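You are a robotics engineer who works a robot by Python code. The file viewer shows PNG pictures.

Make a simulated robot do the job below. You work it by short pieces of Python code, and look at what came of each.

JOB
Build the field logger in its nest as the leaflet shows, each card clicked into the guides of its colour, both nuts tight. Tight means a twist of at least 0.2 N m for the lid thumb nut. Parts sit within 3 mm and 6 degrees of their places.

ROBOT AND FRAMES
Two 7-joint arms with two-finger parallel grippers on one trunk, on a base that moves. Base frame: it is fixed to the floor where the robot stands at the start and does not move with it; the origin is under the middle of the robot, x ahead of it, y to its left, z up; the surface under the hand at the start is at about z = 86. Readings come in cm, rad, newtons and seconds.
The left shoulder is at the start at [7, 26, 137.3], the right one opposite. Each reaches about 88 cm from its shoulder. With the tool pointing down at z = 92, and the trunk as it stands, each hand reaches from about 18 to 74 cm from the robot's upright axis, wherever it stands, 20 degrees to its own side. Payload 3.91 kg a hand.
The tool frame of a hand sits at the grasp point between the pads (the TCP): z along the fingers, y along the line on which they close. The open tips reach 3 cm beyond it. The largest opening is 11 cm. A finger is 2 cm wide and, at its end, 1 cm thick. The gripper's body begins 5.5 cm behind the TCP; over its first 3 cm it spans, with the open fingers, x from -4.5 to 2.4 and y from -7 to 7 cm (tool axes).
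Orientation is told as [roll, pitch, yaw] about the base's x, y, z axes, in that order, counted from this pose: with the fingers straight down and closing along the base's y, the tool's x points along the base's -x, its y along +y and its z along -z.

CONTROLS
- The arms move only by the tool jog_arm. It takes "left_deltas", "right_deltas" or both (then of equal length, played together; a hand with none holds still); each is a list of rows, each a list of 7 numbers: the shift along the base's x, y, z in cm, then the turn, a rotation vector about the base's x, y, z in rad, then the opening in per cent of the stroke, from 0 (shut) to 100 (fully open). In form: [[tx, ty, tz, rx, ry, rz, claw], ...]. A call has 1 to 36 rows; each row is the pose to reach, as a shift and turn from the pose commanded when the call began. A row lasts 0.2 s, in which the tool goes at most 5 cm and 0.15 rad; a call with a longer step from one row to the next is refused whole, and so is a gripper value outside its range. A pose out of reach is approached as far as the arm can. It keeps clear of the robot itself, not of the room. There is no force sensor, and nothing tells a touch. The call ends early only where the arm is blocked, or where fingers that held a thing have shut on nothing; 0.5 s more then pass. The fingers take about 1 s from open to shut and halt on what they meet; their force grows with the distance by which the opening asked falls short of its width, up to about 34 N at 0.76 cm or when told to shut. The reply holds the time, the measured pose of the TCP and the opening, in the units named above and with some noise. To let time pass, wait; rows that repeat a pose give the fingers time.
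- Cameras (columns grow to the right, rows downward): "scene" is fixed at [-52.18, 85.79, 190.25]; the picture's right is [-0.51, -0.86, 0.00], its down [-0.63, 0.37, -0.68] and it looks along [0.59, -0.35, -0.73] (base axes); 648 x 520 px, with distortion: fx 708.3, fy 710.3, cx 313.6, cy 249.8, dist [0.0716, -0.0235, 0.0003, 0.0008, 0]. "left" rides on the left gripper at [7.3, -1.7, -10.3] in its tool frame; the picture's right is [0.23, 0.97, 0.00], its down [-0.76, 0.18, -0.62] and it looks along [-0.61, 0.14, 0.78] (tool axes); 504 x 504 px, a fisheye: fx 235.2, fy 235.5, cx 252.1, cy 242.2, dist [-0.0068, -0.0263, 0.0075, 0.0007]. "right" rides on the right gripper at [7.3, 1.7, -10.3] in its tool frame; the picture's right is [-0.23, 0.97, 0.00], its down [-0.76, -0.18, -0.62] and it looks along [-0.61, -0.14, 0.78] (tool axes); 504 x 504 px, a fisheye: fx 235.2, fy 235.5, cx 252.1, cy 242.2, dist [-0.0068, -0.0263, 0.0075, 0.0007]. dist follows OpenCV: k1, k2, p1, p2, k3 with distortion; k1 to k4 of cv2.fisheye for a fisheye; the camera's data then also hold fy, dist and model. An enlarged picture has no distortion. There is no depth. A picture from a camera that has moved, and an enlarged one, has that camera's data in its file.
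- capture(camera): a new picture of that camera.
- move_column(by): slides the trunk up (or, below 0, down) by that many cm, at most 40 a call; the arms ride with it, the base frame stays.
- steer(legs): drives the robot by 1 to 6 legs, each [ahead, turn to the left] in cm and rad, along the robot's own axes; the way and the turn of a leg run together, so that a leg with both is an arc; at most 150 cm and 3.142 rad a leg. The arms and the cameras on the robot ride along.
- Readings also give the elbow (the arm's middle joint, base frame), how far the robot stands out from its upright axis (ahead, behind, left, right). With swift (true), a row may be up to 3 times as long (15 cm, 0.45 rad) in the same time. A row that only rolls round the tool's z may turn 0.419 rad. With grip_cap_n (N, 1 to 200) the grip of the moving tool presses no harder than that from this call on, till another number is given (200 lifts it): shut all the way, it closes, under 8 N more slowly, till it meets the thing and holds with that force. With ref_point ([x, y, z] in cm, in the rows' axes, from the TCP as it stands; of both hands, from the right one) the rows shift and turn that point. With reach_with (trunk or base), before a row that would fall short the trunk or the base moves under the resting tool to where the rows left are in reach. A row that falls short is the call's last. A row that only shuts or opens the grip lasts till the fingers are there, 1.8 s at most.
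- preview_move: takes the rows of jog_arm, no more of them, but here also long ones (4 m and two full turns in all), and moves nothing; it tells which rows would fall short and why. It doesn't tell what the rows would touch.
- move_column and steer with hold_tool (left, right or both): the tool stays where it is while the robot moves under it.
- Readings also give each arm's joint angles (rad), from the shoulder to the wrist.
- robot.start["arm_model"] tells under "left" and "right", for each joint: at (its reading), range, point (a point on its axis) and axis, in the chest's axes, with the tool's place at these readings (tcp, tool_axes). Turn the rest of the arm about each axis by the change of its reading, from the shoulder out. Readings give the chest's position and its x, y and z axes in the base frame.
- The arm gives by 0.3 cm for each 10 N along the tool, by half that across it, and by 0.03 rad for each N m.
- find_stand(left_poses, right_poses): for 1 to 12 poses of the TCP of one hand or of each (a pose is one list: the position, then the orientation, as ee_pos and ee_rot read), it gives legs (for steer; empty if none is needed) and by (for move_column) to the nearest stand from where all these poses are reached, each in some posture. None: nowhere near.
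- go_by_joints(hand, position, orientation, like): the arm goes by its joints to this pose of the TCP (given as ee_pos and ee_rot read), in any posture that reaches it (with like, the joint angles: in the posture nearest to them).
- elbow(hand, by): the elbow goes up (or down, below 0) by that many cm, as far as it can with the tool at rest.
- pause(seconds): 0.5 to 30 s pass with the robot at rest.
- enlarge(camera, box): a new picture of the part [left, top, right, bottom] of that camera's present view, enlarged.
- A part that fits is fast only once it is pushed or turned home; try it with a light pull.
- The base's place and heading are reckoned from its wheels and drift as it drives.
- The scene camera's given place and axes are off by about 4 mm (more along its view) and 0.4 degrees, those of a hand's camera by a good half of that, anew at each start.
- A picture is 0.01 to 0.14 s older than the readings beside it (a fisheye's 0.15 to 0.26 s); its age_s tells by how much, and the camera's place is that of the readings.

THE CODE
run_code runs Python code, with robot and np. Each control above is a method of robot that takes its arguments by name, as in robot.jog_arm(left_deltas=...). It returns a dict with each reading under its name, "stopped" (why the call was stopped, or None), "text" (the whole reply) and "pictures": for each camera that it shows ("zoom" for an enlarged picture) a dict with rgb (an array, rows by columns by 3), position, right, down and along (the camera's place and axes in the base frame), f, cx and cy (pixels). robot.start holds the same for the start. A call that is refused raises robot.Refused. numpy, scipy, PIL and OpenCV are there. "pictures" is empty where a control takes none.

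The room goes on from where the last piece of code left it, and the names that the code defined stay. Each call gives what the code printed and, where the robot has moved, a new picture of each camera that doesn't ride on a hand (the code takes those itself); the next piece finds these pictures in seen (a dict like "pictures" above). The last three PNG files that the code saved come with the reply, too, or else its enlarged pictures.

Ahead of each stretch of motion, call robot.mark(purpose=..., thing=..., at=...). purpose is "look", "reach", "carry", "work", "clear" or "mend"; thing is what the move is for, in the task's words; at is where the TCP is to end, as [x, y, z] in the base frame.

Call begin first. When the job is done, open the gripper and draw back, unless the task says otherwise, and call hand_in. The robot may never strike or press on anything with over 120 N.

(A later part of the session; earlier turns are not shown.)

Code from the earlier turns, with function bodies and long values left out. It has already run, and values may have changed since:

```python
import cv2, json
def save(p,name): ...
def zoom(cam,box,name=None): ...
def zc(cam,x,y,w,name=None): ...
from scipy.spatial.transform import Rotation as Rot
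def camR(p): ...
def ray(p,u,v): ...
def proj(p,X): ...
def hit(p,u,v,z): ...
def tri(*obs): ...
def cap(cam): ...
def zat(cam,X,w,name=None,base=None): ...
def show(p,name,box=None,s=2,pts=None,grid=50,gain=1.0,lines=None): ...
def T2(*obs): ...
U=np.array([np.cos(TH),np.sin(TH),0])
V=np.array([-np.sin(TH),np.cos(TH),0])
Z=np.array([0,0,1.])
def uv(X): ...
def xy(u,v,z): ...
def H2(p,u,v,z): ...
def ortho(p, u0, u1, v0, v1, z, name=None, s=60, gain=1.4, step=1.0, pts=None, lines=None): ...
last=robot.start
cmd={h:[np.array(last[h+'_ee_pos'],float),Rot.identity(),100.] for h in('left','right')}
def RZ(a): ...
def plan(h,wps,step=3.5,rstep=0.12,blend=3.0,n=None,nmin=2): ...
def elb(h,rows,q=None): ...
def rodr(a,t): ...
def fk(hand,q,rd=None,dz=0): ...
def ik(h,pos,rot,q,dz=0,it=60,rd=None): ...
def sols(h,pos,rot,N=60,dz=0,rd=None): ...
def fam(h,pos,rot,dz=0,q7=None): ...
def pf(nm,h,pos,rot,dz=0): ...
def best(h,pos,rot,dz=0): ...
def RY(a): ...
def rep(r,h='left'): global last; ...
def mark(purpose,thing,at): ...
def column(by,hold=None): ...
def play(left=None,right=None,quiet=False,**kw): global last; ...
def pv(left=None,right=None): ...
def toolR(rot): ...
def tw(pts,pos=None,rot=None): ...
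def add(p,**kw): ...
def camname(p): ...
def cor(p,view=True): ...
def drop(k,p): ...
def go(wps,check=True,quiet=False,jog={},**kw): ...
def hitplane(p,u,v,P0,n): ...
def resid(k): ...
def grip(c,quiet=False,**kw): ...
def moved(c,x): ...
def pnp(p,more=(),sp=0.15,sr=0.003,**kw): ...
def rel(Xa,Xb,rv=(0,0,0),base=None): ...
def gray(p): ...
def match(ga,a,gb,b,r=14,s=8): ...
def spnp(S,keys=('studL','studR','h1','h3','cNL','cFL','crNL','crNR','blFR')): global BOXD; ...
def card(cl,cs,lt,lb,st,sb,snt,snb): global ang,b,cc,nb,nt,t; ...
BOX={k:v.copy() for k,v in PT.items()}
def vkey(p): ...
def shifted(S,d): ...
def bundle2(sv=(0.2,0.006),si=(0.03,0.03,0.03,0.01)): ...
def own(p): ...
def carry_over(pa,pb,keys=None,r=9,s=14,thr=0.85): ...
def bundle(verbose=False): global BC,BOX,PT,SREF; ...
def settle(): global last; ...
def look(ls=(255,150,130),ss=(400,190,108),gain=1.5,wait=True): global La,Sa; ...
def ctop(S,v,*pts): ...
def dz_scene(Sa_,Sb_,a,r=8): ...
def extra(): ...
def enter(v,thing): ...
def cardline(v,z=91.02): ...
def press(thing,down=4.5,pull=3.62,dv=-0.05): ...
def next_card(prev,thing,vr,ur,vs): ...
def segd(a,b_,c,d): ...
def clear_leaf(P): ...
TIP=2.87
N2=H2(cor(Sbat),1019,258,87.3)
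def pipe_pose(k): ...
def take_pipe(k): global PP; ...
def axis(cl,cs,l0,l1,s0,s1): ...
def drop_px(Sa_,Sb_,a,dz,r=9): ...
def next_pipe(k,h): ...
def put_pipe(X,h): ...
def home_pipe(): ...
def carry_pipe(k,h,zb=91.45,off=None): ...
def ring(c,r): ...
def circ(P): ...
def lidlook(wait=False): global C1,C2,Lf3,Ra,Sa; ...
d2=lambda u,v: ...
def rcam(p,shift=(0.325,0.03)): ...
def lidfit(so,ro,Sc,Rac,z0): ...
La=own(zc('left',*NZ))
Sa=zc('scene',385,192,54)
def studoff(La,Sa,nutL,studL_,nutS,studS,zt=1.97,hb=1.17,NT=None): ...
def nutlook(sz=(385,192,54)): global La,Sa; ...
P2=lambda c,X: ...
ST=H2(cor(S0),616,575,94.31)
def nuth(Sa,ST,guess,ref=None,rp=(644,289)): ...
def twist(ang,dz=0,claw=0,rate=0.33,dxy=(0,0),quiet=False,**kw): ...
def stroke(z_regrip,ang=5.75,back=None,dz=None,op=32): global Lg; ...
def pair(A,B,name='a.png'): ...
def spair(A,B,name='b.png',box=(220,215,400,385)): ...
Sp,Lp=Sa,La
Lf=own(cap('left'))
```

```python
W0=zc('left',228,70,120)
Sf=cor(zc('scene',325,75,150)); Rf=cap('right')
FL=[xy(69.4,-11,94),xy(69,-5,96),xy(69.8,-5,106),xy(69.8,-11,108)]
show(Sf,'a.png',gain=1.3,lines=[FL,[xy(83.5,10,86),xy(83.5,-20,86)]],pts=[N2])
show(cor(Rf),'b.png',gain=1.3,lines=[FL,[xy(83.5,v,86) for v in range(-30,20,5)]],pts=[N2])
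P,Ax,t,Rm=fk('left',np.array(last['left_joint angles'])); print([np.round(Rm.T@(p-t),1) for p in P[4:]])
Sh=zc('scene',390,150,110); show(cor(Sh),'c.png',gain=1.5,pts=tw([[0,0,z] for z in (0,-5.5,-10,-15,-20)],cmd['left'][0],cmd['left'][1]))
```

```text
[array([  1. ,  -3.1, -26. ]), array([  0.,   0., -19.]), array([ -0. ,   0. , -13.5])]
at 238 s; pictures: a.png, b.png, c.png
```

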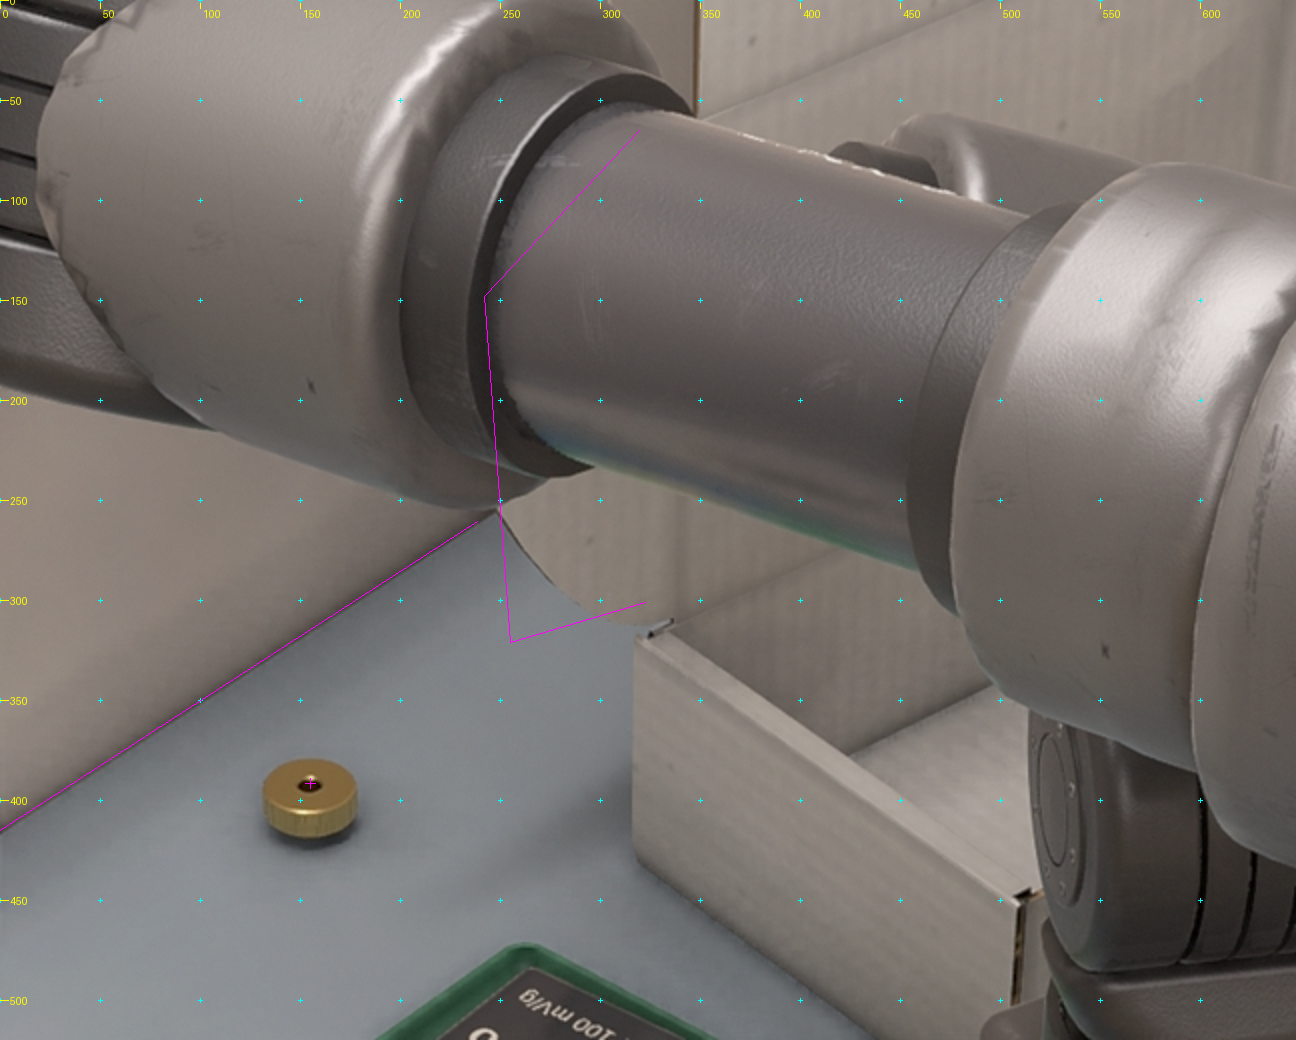

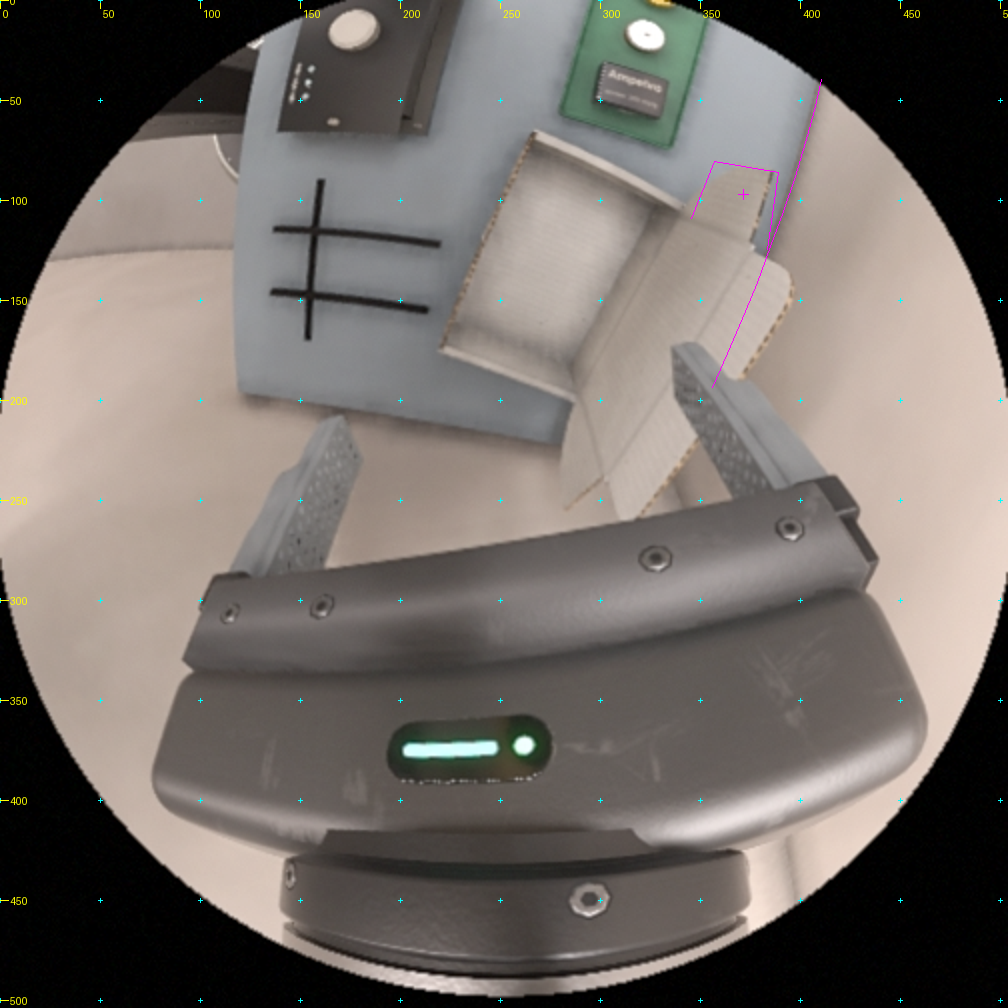

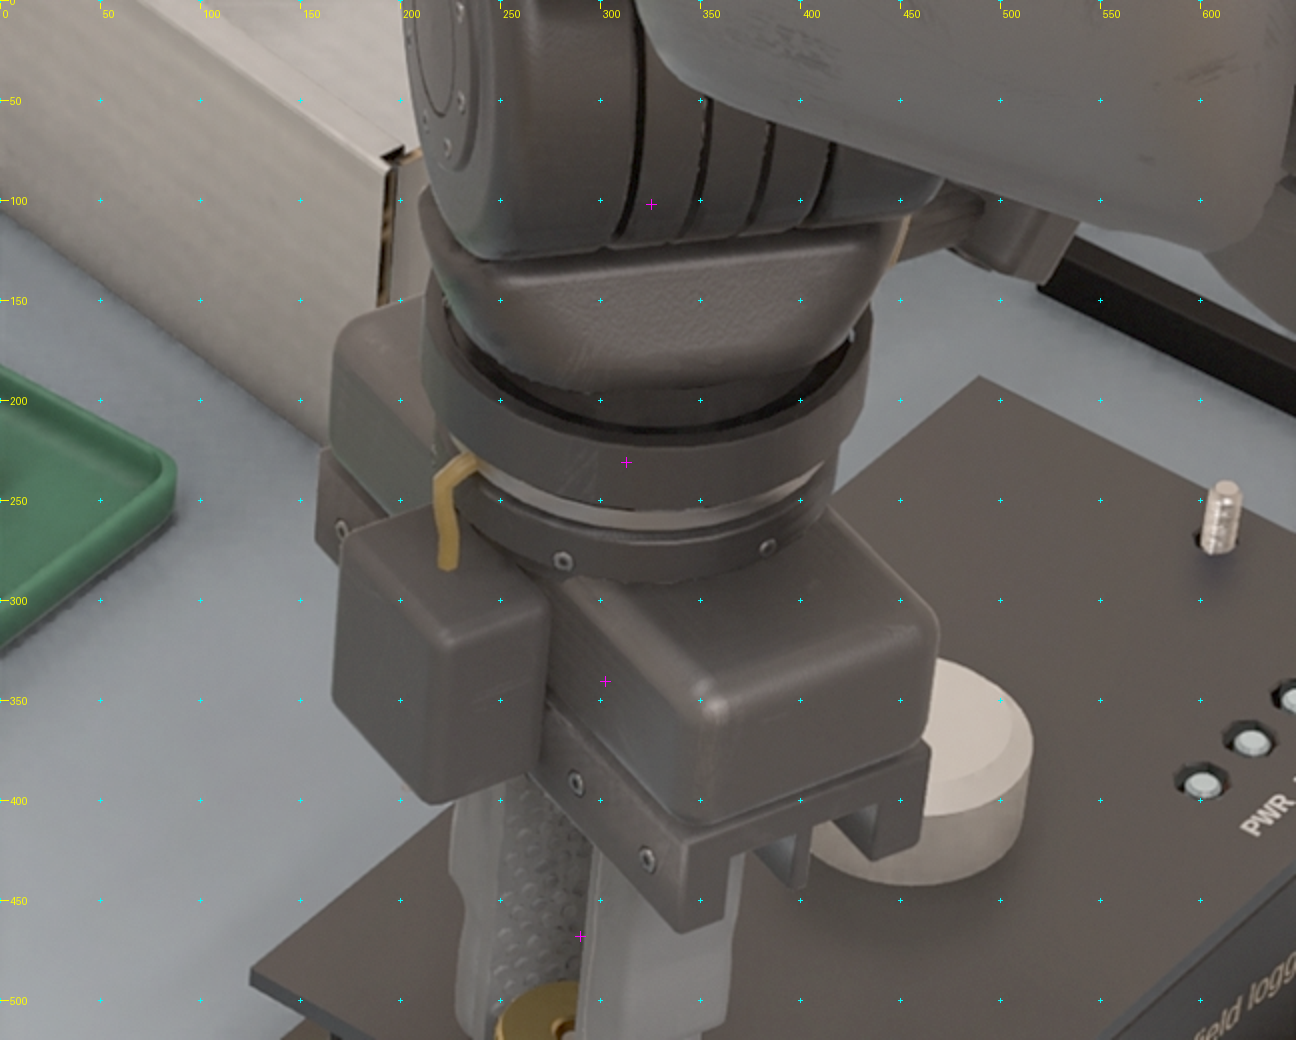

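```python
def quad(a,b,c,d,n=14): return np.array([(a*(1-s)+b*s)*(1-t)+(d*(1-s)+c*s)*t for s in np.linspace(0,1,n) for t in np.linspace(0,1,n)])
OB=np.vstack([quad(*FL),quad(xy(69.4,-11,86),xy(64,-33,86),xy(65,-33,116),xy(70.5,-11,116),24),quad(xy(53.9,-7.7,86),xy(69,-10.6,86),xy(69,-10.6,94),xy(53.9,-7.7,94))])
TR=quad(xy(57,-2,88.6),xy(68,-2,88.6),xy(68,28,88.6),xy(57,28,88.6),25)
def sdbox(p,lo,hi):
    lo=np.array(lo);hi=np.array(hi); q=np.abs(p-(lo+hi)/2)-(hi-lo)/2; return np.linalg.norm(np.maximum(q,0),axis=1)+np.minimum(q.max(1),0)
HB=[((-1,-3.4,-5.5),(1,3.4,2.9)),((-2.5,-5.4,-10.2),(2.5,5.4,-5.5)),((-4.6,-2,-10.2),(0,2,-5.5)),((3,-3.6,-13.5),(9.3,.4,-8.5))]
def sdseg(p,a,b,r):
    t=np.clip((p-a)@(b-a)/((b-a)@(b-a)),0,1); return np.linalg.norm(p-a-t[:,None]*(b-a),axis=1)-r
def clearance(pos,rot,el=None):
    Rm=toolR(rot); out=[]
    for O in (OB,TR):
        p=(O-pos)@Rm; d=min(min(sdbox(p,*b).min() for b in HB),sdseg(p,np.array([0,0,-12.]),np.array([0,0,-16.]),3.8).min(),sdseg(p,np.array([0,0,-19.]),np.array([0,0,-20.]),5).min())
        if el is not None: d=min(d,sdseg(O,pos+Rm@[0,0,-19.],el,5.5).min())
        out.append(d)
    C=np.array([[b[i][0],b[j][1],b[k][2]] for b in HB for i in(0,1) for j in(0,1) for k in(0,1)])@Rm.T+pos
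    out.append(min(83.4-(C@U).max(),83.4-(pos+Rm@[0,0,-19.])@U-5)); return np.round(out,1)
NC=np.r_[N2[:2],87.05]
def grasp2(tilt,a,NC=NC):
    R_=RZ(np.radians(198.55-a))*RY(np.radians(tilt)); t=np.radians(tilt)
    xn=-0.3; zn=(NC[2]-(86.15+0.25+0.95*np.sin(t))-xn*np.sin(t))/np.cos(t)
    return NC-toolR(R_)@[xn,0,TIP-zn],R_,zn
p0=cmd['left'][0].copy()
for tilt in (20,25,30,35):
  for a in (45,60,75):
    G,RG,zn=grasp2(tilt,a); ax=toolR(RG)[:,2]
    wp=[(p0+Z*2.5,None,34),(xy(48,10,99.5),RZ(np.radians(105)),34),(G-ax*8+V*3,RG,34),(G-ax*3,RG,34),(G,RG,34)]
    rows=plan('left',wp); E=elb('left',rows)
    print(tilt,a,'zn %.2f'%zn,'clear carton,tray,wall',clearance(G,RG,E[-1][1]),np.round(E[-1][0],2),np.round(uv(E[-1][1])),round(E[-1][2],2),robot.preview_move(left_deltas=rows.tolist())['text'][:150])
```

```text
20 45 zn 0.46 clear carton,tray,wall [-0.4  5.3 -0. ] [ 1.29 -0.   -2.12  0.26 -0.74  0.41 -1.43] [ 48.   8. 122.] 0.0 every row is in reach
20 60 zn 0.46 clear carton,tray,wall [1.1 6.  0.5] [ 1.28 -0.01 -2.4   0.22 -0.54  0.68 -1.44] [ 48.   9. 121.] 0.0 every row is in reach
20 75 zn 0.46 clear carton,tray,wall [2.  5.8 1.1] [ 1.25 -0.   -2.57  0.15 -0.1   0.92 -1.23] [ 48.  10. 120.] 6.46 left hand would fall short: row 18 (row 18: joint 3 at its end (1 is at the shoulder); short by 0.9 cm and 0.0 rad; the last pose is in reach with the
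25 45 zn 0.41 clear carton,tray,wall [-0.2  4.6  0.8] [ 1.3   0.18 -1.91  0.61 -0.69  0.12 -1.46] [ 50.  15. 123.] 0.0 every row is in reach
25 60 zn 0.41 clear carton,tray,wall [1.1 5.4 1.1] [ 1.29  0.12 -1.99  0.42 -0.67  0.38 -1.72] [ 50.  13. 122.] 0.0 every row is in reach
25 75 zn 0.41 clear carton,tray,wall [2.  5.4 1.3] [ 1.26  0.03 -2.44  0.2  -0.34  0.81 -1.57] [ 48.  11. 120.] 0.0 every row is in reach
30 45 zn 0.38 clear carton,tray,wall [-0.2  4.   1.7] [ 1.28  0.28 -1.86  0.78 -0.6  -0.   -1.45] [ 51.  18. 123.] 0.0 every row is in reach
30 60 zn 0.38 clear carton,tray,wall [1.1 4.7 1.7] [ 1.28  0.24 -1.89  0.63 -0.59  0.25 -1.72] [ 51.  17. 122.] 0.0 every row is in reach
30 75 zn 0.38 clear carton,tray,wall [2.2 4.9 1.5] [ 1.25  0.09 -2.14  0.24 -0.51  0.7  -1.87] [ 49.  12. 120.] 0.0 every row is in reach
35 45 zn 0.34 clear carton,tray,wall [-0.2  3.3  2.6] [ 1.25  0.35 -1.83  0.9  -0.5  -0.08 -1.47] [ 51.  21. 122.] 0.0 every row is in reach
35 60 zn 0.34 clear carton,tray,wall [1.1 4.1 2.4] [ 1.25  0.32 -1.84  0.75 -0.5   0.18 -1.73] [ 51.  20. 122.] 0.0 every row is in reach
35 75 zn 0.34 clear carton,tray,wall [2.3 4.4 1.6] [ 1.25  0.19 -1.96  0.4  -0.51  0.58 -1.97] [ 50.  15. 121.] 0.0 every row is in reach
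at 238 s; pictures: scene
```

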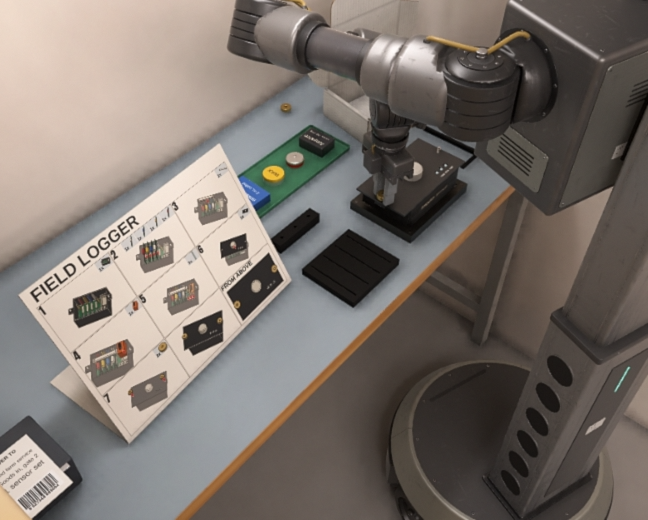

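```python
def grasp2(tilt,a,NC=NC,xn=-0.45):
    R_=RZ(np.radians(198.55-a))*RY(np.radians(tilt)); t=np.radians(tilt)
    zn=(1.0-(0.28+0.95*np.sin(t))-xn*np.sin(t))/np.cos(t)
    return NC-toolR(R_)@[xn,0,TIP-zn],R_,zn
G,RG,zn=grasp2(35,68); ax=toolR(RG)[:,2]; print(uv(G),zn)
wp=[(p0+Z*2.6,None,34),(xy(47,9.5,99.5),RZ(np.radians(102))*RY(.2),36),(G-ax*8+V*2.5,RG,38),(G-ax*3,RG,38)]
rows=plan('left',wp); E=elb('left',rows)
ok=True
for r,e in zip(rows,E):
    c=clearance(p0+r[:3],Rot.from_rotvec(r[3:6])*cmd['left'][1],e[1]); print(np.round(uv(p0+r[:3]),1),c,np.round(uv(e[1])),round(e[0][3],2)); ok&=c.min()>1.5
assert ok
mark('clear','thumb nut',p0+Z*2.6)
play([[0,0,0,0,0,0,34]]*3)
W1=zc('left',228,70,120)
ga,gb=gray(W0),gray(W1)
for p in [(70,200),(430,180),(250,330)]:
    m,s=match(ga,np.array(p,float),gb,np.array(p,float),r=40,s=15); print(p,None if m is None else m-np.array(p),s,W0['f'])
Sp=Sa; Sa=zc('scene',385,192,54); spair(Sp,Sa,'c.png')
mark('reach','thumb nut',G)
go(wp)
settle()
La=own(zc('left',255,200,130)); Sa=zc('scene',286,100,54); show(La,'a.png',gain=1.3); show(Sa,'b.png',gain=1.3)
Lf=own(cap('left')); show(cor(Lf),'c.png',gain=1.4,lines=[[FL[i]+(FL[i+1]-FL[i])*t for i in range(3) for t in np.linspace(0,1,8)][:12],[xy(83.4,v,86.1) for v in range(-25,10,2)]])
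```

```text
[76.771 -4.791 89.226] 0.5288539348033935
[36.1 10.2 98. ] [21.5 18.6 41.4] [ 53.  25. 132.] 2.48
[37.7 10.1 99.2] [20.7 17.6 39.8] [ 53.  27. 133.] 2.47
[41.1  9.9 99.3] [18.5 14.6 36.2] [ 52.  32. 133.] 2.37
[44.6  9.7 99.4] [16.8 11.9 32.8] [ 51.  35. 133.] 2.26
[48.   9.2 99.3] [15.4  9.5 29.6] [ 50.  37. 133.] 2.15
[51.4  8.3 98.9] [14.4  7.6 26.5] [ 50.  37. 132.] 2.04
[54.7  7.4 98.5] [13.4  6.9 23.4] [ 50.  37. 132.] 1.92
[58.1  6.5 98. ] [10.6  6.3 20.1] [ 50.  37. 131.] 1.81
[61.4  5.6 97.6] [ 8.1  5.9 16.8] [ 50.  36. 130.] 1.68
[64.7  4.7 97.1] [ 6.7  5.5 13.6] [ 51.  35. 129.] 1.56
[68.1  3.8 96.7] [ 5.7  5.  10.3] [ 51.  34. 129.] 1.42
[71.4  2.9 96.3] [4.9 4.7 7.2] [ 51.  32. 128.] 1.27
[74.3  1.7 95.5] [4.9 5.2 4.5] [ 52.  29. 126.] 1.11
[75.6 -0.5 93.8] [3.6 5.3 3.2] [ 52.  26. 125.] 0.97
[75.9 -2.3 92.4] [2.2 5.4 2.9] [ 52.  23. 124.] 0.86
[76.1 -3.2 91.7] [1.8 5.6 2.7] [ 51.  22. 123.] 0.8
stopped None | t 239.3 | uv [36.064 10.186 96.4  ] cmd [36.08  10.22  96.577] rot [0.0, -0.002, 1.527] cmd [0.    0.    1.529] open 3.7
   q [1.518, 0.463, -2.079, 2.45, -1.253, -0.433, -1.255] elbow [ 52.592  25.082 130.26 ] chest [0.06, 0.03, 133.86]
    left joints allow a turn about the tool's z of [1.745, -4.189]
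(70, 200) [-0.62   5.224] 0.9933067 403.9
(430, 180) [-2.295 -1.385] 0.9669529 403.9
(250, 330) [-4.426  0.428] 0.9894958 403.9
stopped None | t 242.9 | uv [76.195 -3.249 91.68 ] cmd [76.126 -3.195 91.683] rot [-0.005, 0.613, 2.276] cmd [0.    0.611 2.279] open 4.0
   q [1.299, 0.382, -1.826, 0.808, -0.555, 0.267, -1.871] elbow [ 51.46   22.118 123.42 ] chest [0.07, 0.02, 133.84]
    left joints allow a turn about the tool's z of [1.745, -6.283]
at [76.16  -3.258 91.68 ] cmd [76.126 -3.195 91.683] open 4.0 rot [-0.007, 0.613, 2.276]
at 243 s; pictures: scene, a.png, b.png, c.png
```

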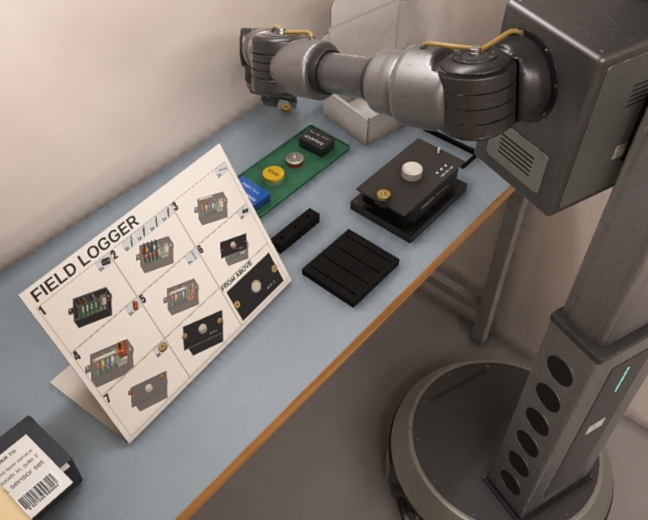

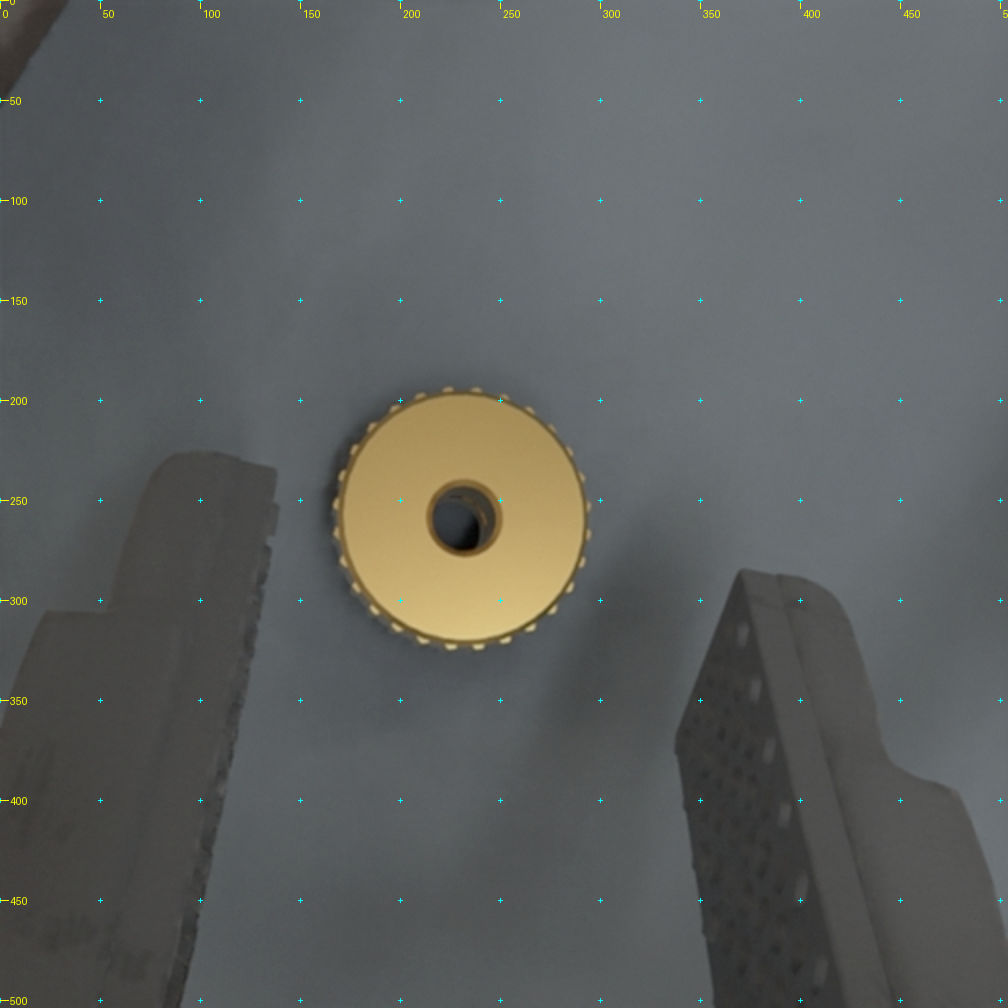

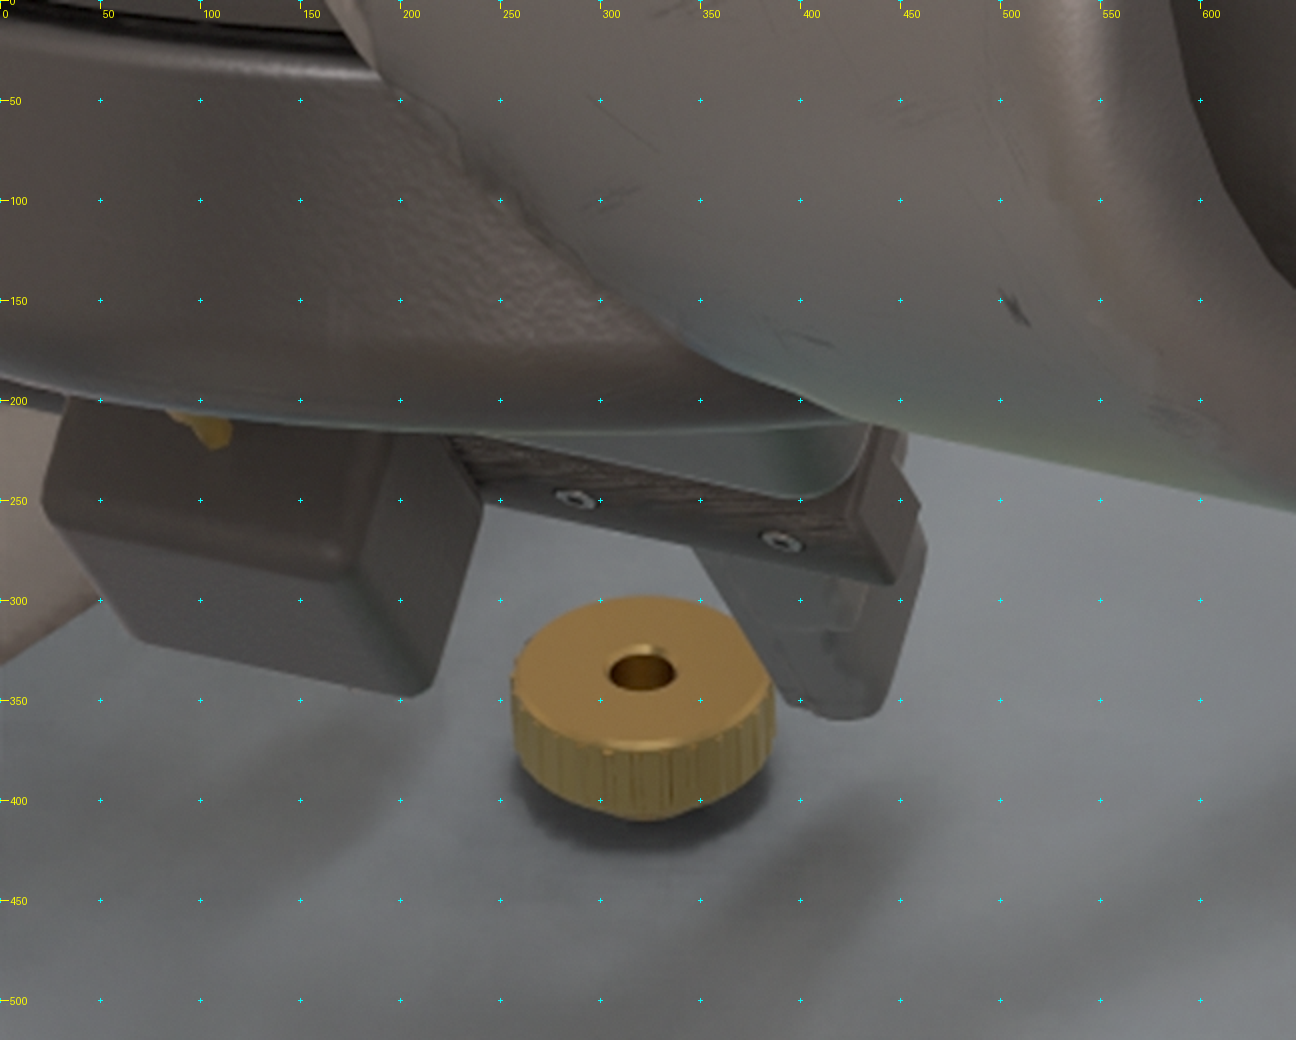

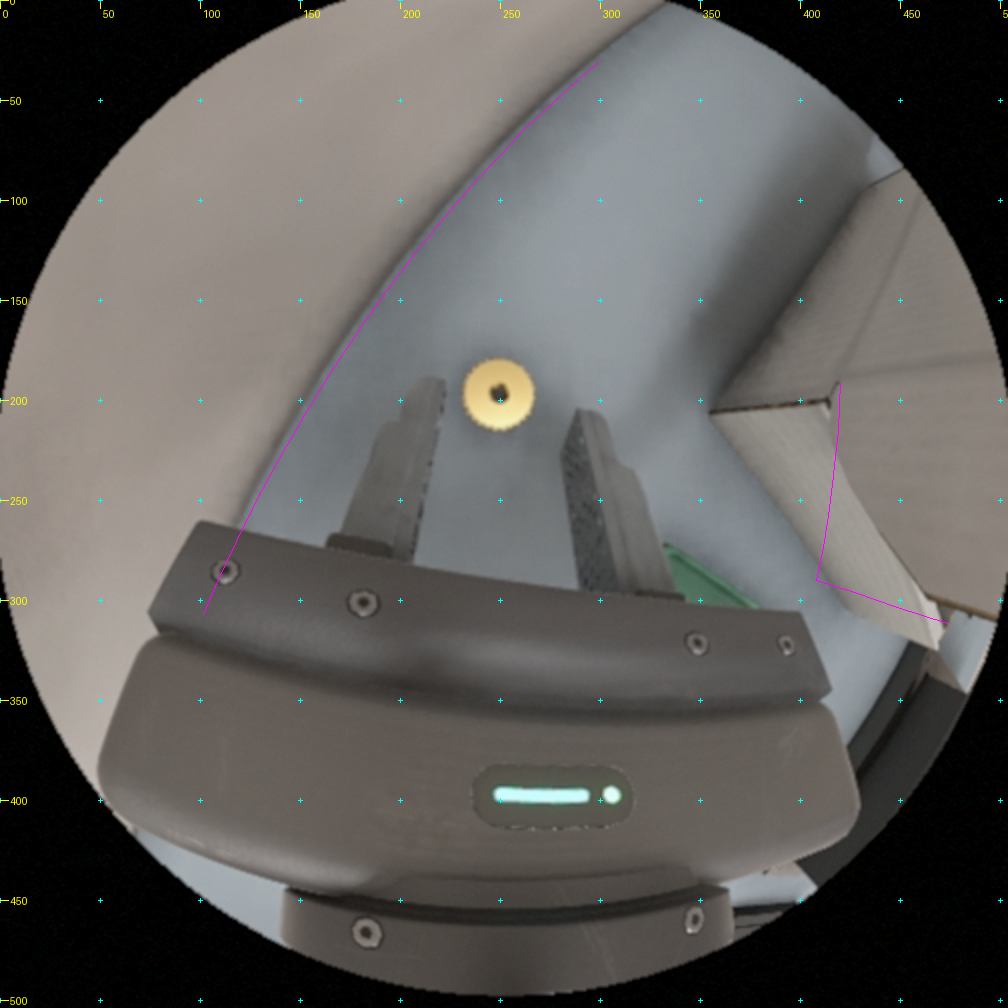

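```python
Lc=cor(La); Lz=cor(own(zc('left',250,197,50))); show(Lz,'a.png')
def ringfit(p,z,thr=None):
    im=np.asarray(p['rgb']).astype(float); m=cv2.GaussianBlur(im[...,0]-im[...,2],(0,0),1)>25
    n,l,st,ce=cv2.connectedComponentsWithStats(m.astype(np.uint8)); k=1+st[1:,4].argmax()
    cn=max(cv2.findContours((l==k).astype(np.uint8),cv2.RETR_EXTERNAL,cv2.CHAIN_APPROX_NONE)[0],key=len)[:,0]
    return circ([hit(p,u,v,z) for u,v in cn[::4]])
for z in (87.1,87.3,87.5,87.7):
    c,r=circ([H2(Lc,*p,z) for p in [(343,517),(463,394),(584,518),(464,640)]]); c2,r2=ringfit(Lz,z-0.1); print(z,uv(c),round(r,3),uv(c2),round(r2,3),'| scene',uv(H2(cor(Sa),643,668,z)))
show(cor(Sa),'b.png',gain=1.3,pts=tw([[a,b,TIP] for a in(-.95,.95) for b in(2,3)]+[[-2.4,5.25,-5.75]],cmd['left'][0],cmd['left'][1]))
```

```text
87.1 [77.341 -5.643 87.1  ] 1.258 [77.344 -5.639 87.   ] 1.325 | scene [77.312 -5.862 87.1  ]
87.3 [77.347 -5.61  87.3  ] 1.243 [77.351 -5.606 87.2  ] 1.31 | scene [77.12 -5.66 87.3 ]
87.5 [77.354 -5.577 87.5  ] 1.229 [77.357 -5.573 87.4  ] 1.294 | scene [76.928 -5.459 87.5  ]
87.7 [77.36  -5.544 87.7  ] 1.214 [77.364 -5.54  87.6  ] 1.279 | scene [76.735 -5.257 87.7  ]
at 243 s; pictures: a.png, b.png
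```

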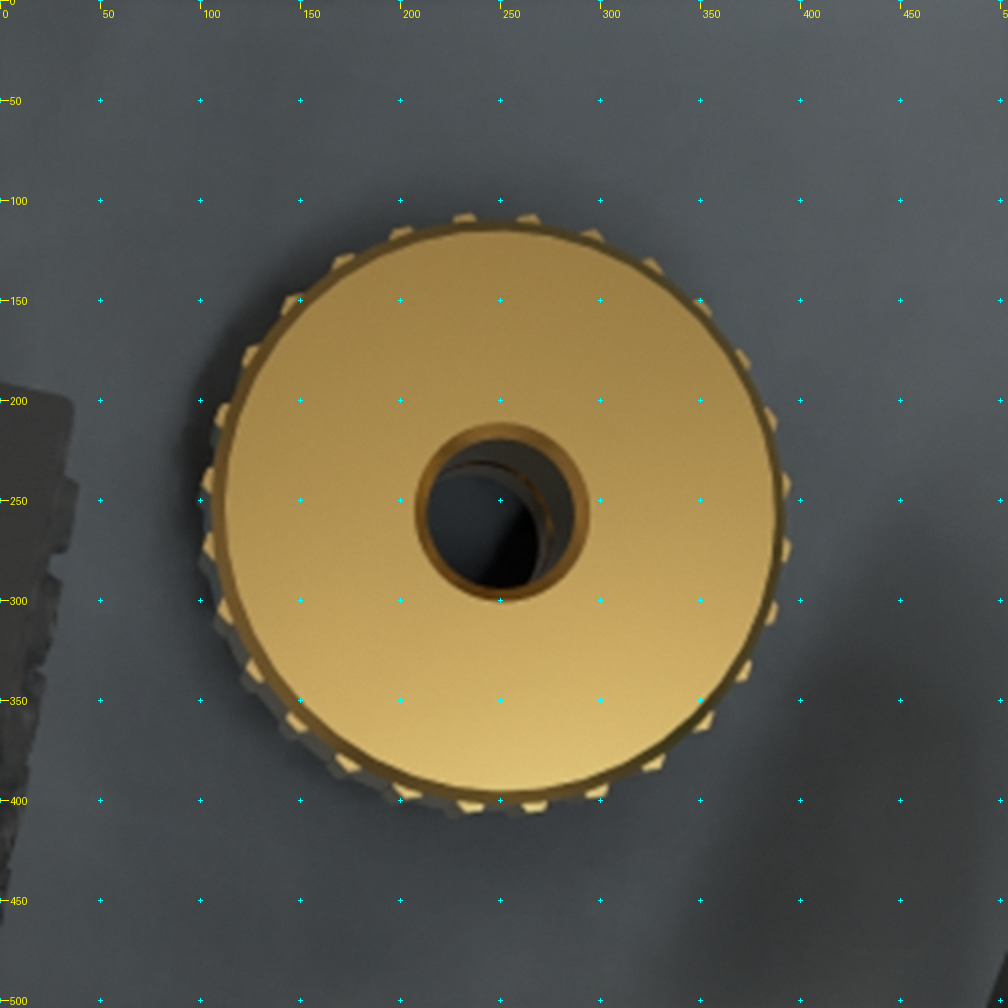

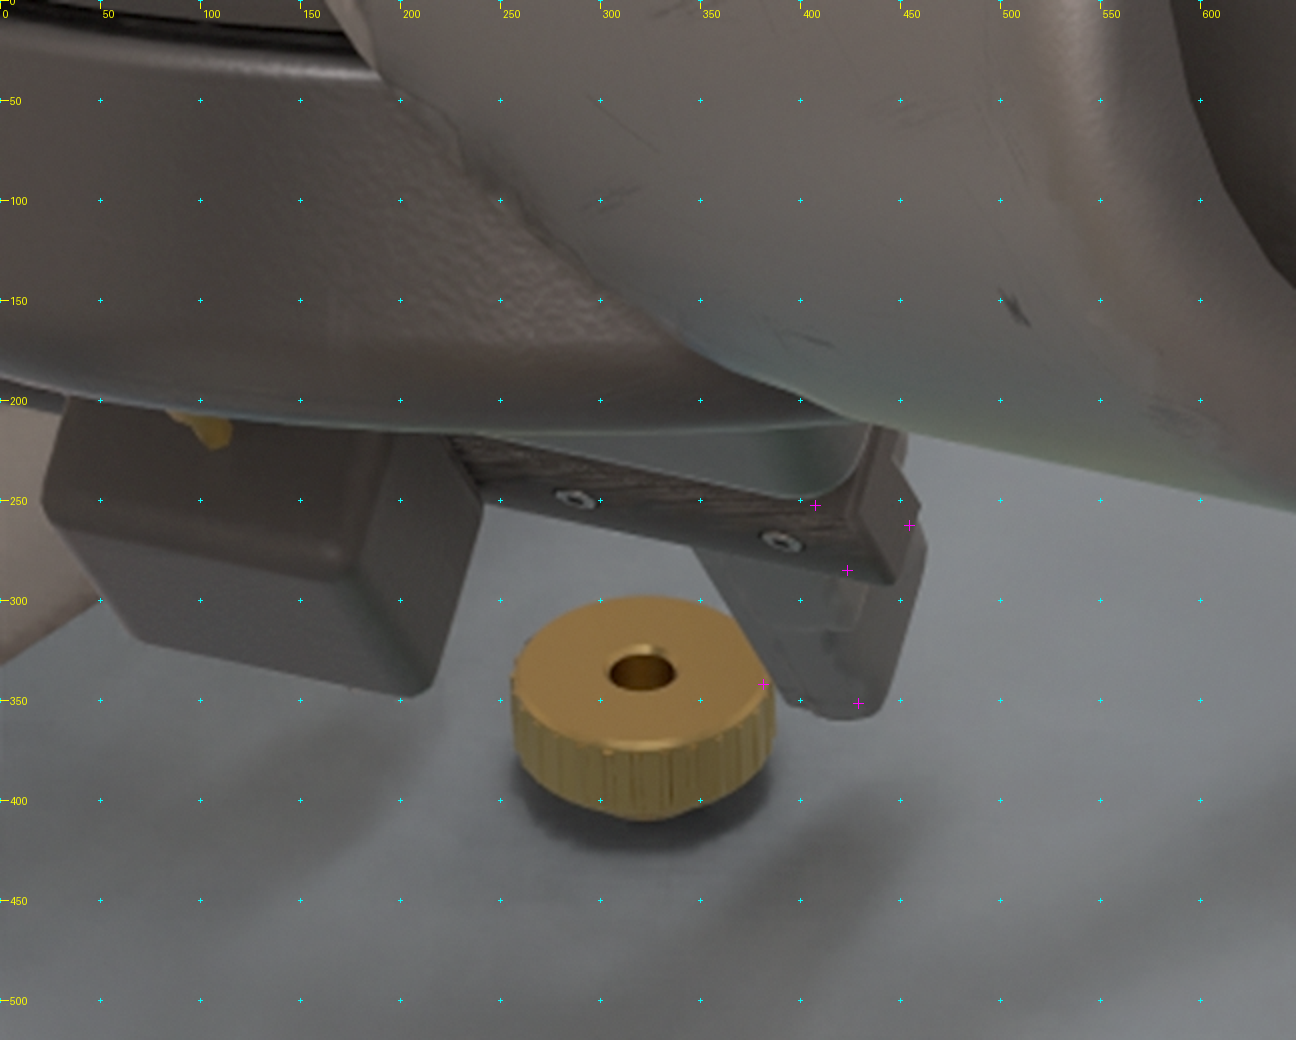

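```python
NC=xy(77.35,-5.60,86.98); G,RG,zn=grasp2(35,68,NC); print(clearance(G,RG))
mark('reach','thumb nut',G)
go([(G,RG,34)],step=1.3)
grip(0); settle()
NZ2=(255,205,90)
La=own(zc('left',*NZ2)); Sa=zc('scene',286,100,54); show(La,'a.png',gain=1.3); show(Sa,'b.png',gain=1.3); N2g=La
```

```text
[2.  4.2 1.8]
stopped None | t 244.6 | uv [76.859 -4.727 89.07 ] cmd [76.985 -4.697 89.156] rot [-0.005, 0.613, 2.276] cmd [0.    0.611 2.279] open 3.75
   q [1.248, 0.25, -1.873, 0.55, -0.515, 0.389, -1.895] elbow [ 50.321  17.31  121.11 ] chest [0.07, 0.02, 133.84]
    left joints allow a turn about the tool's z of [1.745, -5.236]
stopped None | t 245.1 | uv [76.97 -4.68 89.1 ] cmd [76.985 -4.697 89.156] rot [-0.005, 0.613, 2.276] cmd [0.    0.611 2.279] open 2.44
   q [1.248, 0.251, -1.873, 0.552, -0.517, 0.389, -1.894] elbow [ 50.299  17.371 121.01 ] chest [0.07, 0.03, 133.84]
    left joints allow a turn about the tool's z of [1.745, -5.236]
at [76.97 -4.68 89.1 ] cmd [76.985 -4.697 89.156] open 2.44 rot [-0.005, 0.613, 2.276]
at 246 s; pictures: scene, a.png, b.png
```

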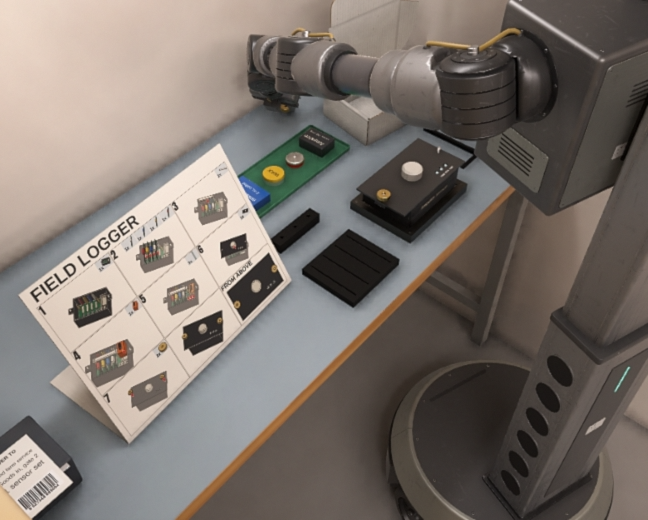

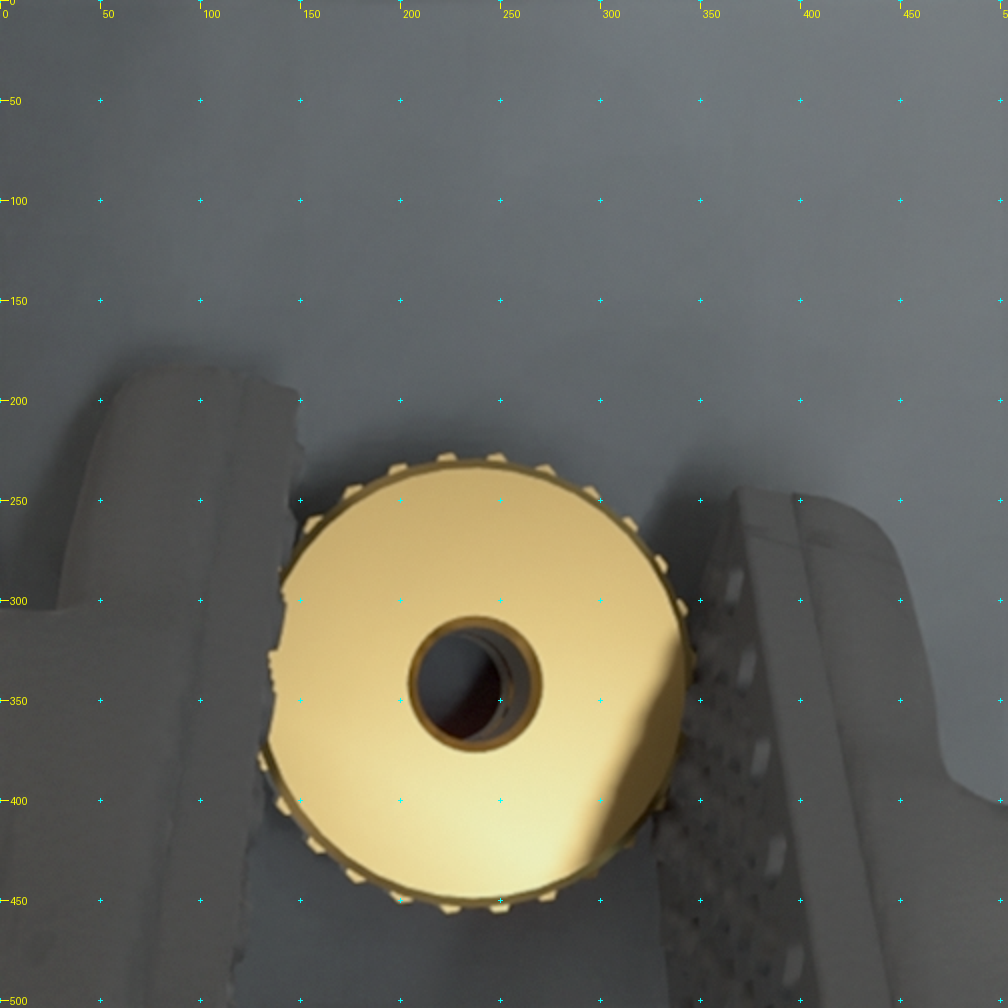

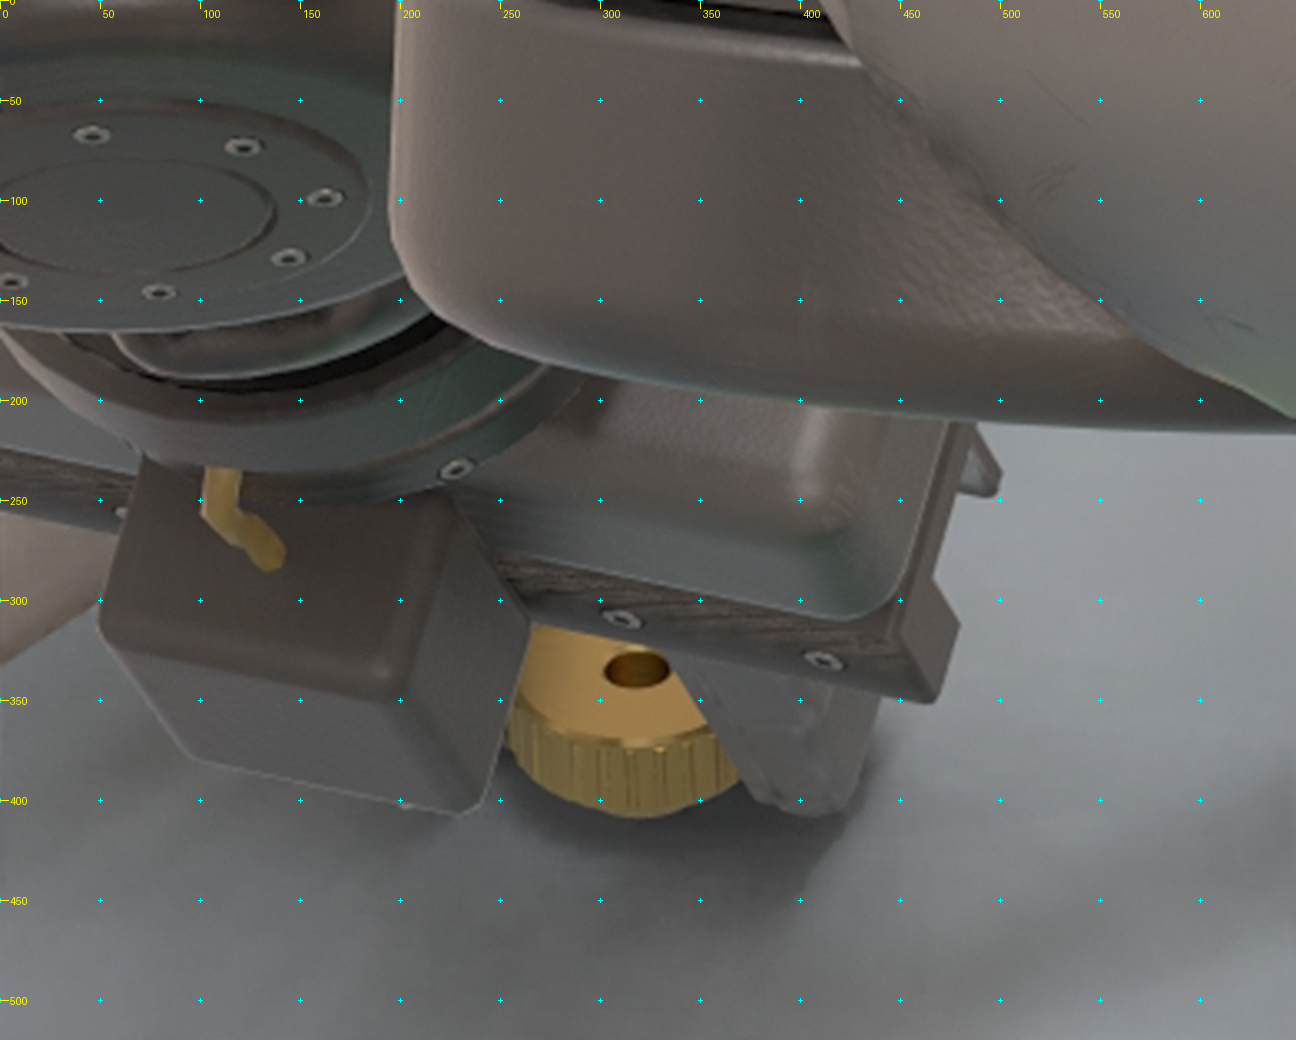

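```python
Lz2=cor(own(zc('left',252,221,42)))
for z in (87.3,87.4,87.5): 
    c,r=circ([H2(cor(La),*p,z) for p in [(475,467),(475,898),(685,690),(323,535),(323,830)]]); print(z,uv(c),r)
NT2=circ([H2(cor(La),*p,87.4) for p in [(475,467),(475,898),(685,690),(323,535),(323,830)]])[0]
cl=lambda c,r:ring(c,r)+ring(c,r)[:1]
show(Lz2,'a.png',box=(150,150,350,350),s=5,gain=1.8,grid=25,lines=[cl(NT2,0.39),cl(NT2-Z*0.75,0.33),cl(NT2-Z*1.4,0.33)])
c0=circ([H2(Lc,*p,87.4) for p in [(343,517),(463,394),(584,518),(464,640)]])[0]
show(Lz,'b.png',box=(170,175,330,335),s=6,gain=1.8,grid=25,lines=[cl(c0,0.39),cl(c0-Z*0.75,0.33),cl(c0-Z*1.4,0.33)])
NTt=toolR(RG).T@(NT2-cmd['left'][0]); print('nut top in tool',NTt)
def at_nut(X,a,tilt=35):
    R_=RZ(np.radians(198.55-a))*RY(np.radians(tilt)); return (X-toolR(R_)@NTt,R_,0)
p0=cmd['left'][0].copy(); SRc=BOX['studR']+xy(0.12,0.03,0.15)
for a in (10,30,50,68):
    wp=[(p0-ax*3+Z*.5,RG,0),(G-ax*8+V*2.5,RG,0),at_nut(xy(64,4,96),68),at_nut(xy(50,-1,99),(68+a)/2),at_nut(SRc+xy(3,1.5,4.6),a),at_nut(SRc+Z*3.0,a)]
    rows=plan('left',wp+[at_nut(SRc+Z*.5,a),at_nut(SRc+Z*.5,a+60)]); E=elb('left',rows)
    print(a,len(rows),np.min([clearance(p0+r[:3],Rot.from_rotvec(r[3:6])*RG,e[1]) for r,e in zip(rows,E)],0),np.round(E[-11][0],2),np.round(E[-1][0],2),np.round(uv(E[-1][1])),robot.preview_move(left_deltas=rows.tolist())['text'][:150])
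```

```text
87.3 [77.367 -5.598 87.3  ] 1.2356138823379714
87.4 [77.377 -5.589 87.4  ] 1.227003906983451
87.5 [77.387 -5.58  87.5  ] 1.2183939316223973
nut top in tool [-0.209 -0.029  1.997]
10 28 [2.  4.9 2.1] [ 1.62 -0.4  -2.31  2.16 -1.47 -0.55  1.41] [ 1.37  0.31 -2.03  2.3  -0.79 -0.98 -0.85] [ 52.  19. 125.] left hand would fall short: row 17, 18, 19, 20, 21 (row 17: joint 2, 5 at its end (1 is at the shoulder); short by 3.2 cm and 0.035 rad; another postu
30 27 [2.  5.  2.1] [ 1.63 -0.4  -2.35  2.28 -1.47 -0.81  1.16] [ 1.32  0.47 -1.94  2.24 -0.62 -0.67 -1.46] [ 52.  26. 124.] left hand would fall short: row 17 (row 17: joint 2, 5 at its end (1 is at the shoulder); short by 2.7 cm and 0.0 rad; another posture of the arm reac
50 27 [2.  5.  2.1] [ 1.49 -0.13 -2.18  2.33 -1.46 -1.04  0.47] [ 1.25  0.52 -1.77  2.13 -0.76 -0.35 -1.82] [ 51.  28. 122.] every row is in reach
68 27 [2.  5.  2.1] [ 1.31  0.31 -1.91  2.32 -0.99 -0.99 -0.72] [ 1.31  0.48 -1.79  2.01 -0.8  -0.08 -2.09] [ 52.  26. 124.] every row is in reach
at 246 s; pictures: scene, a.png, b.png
```

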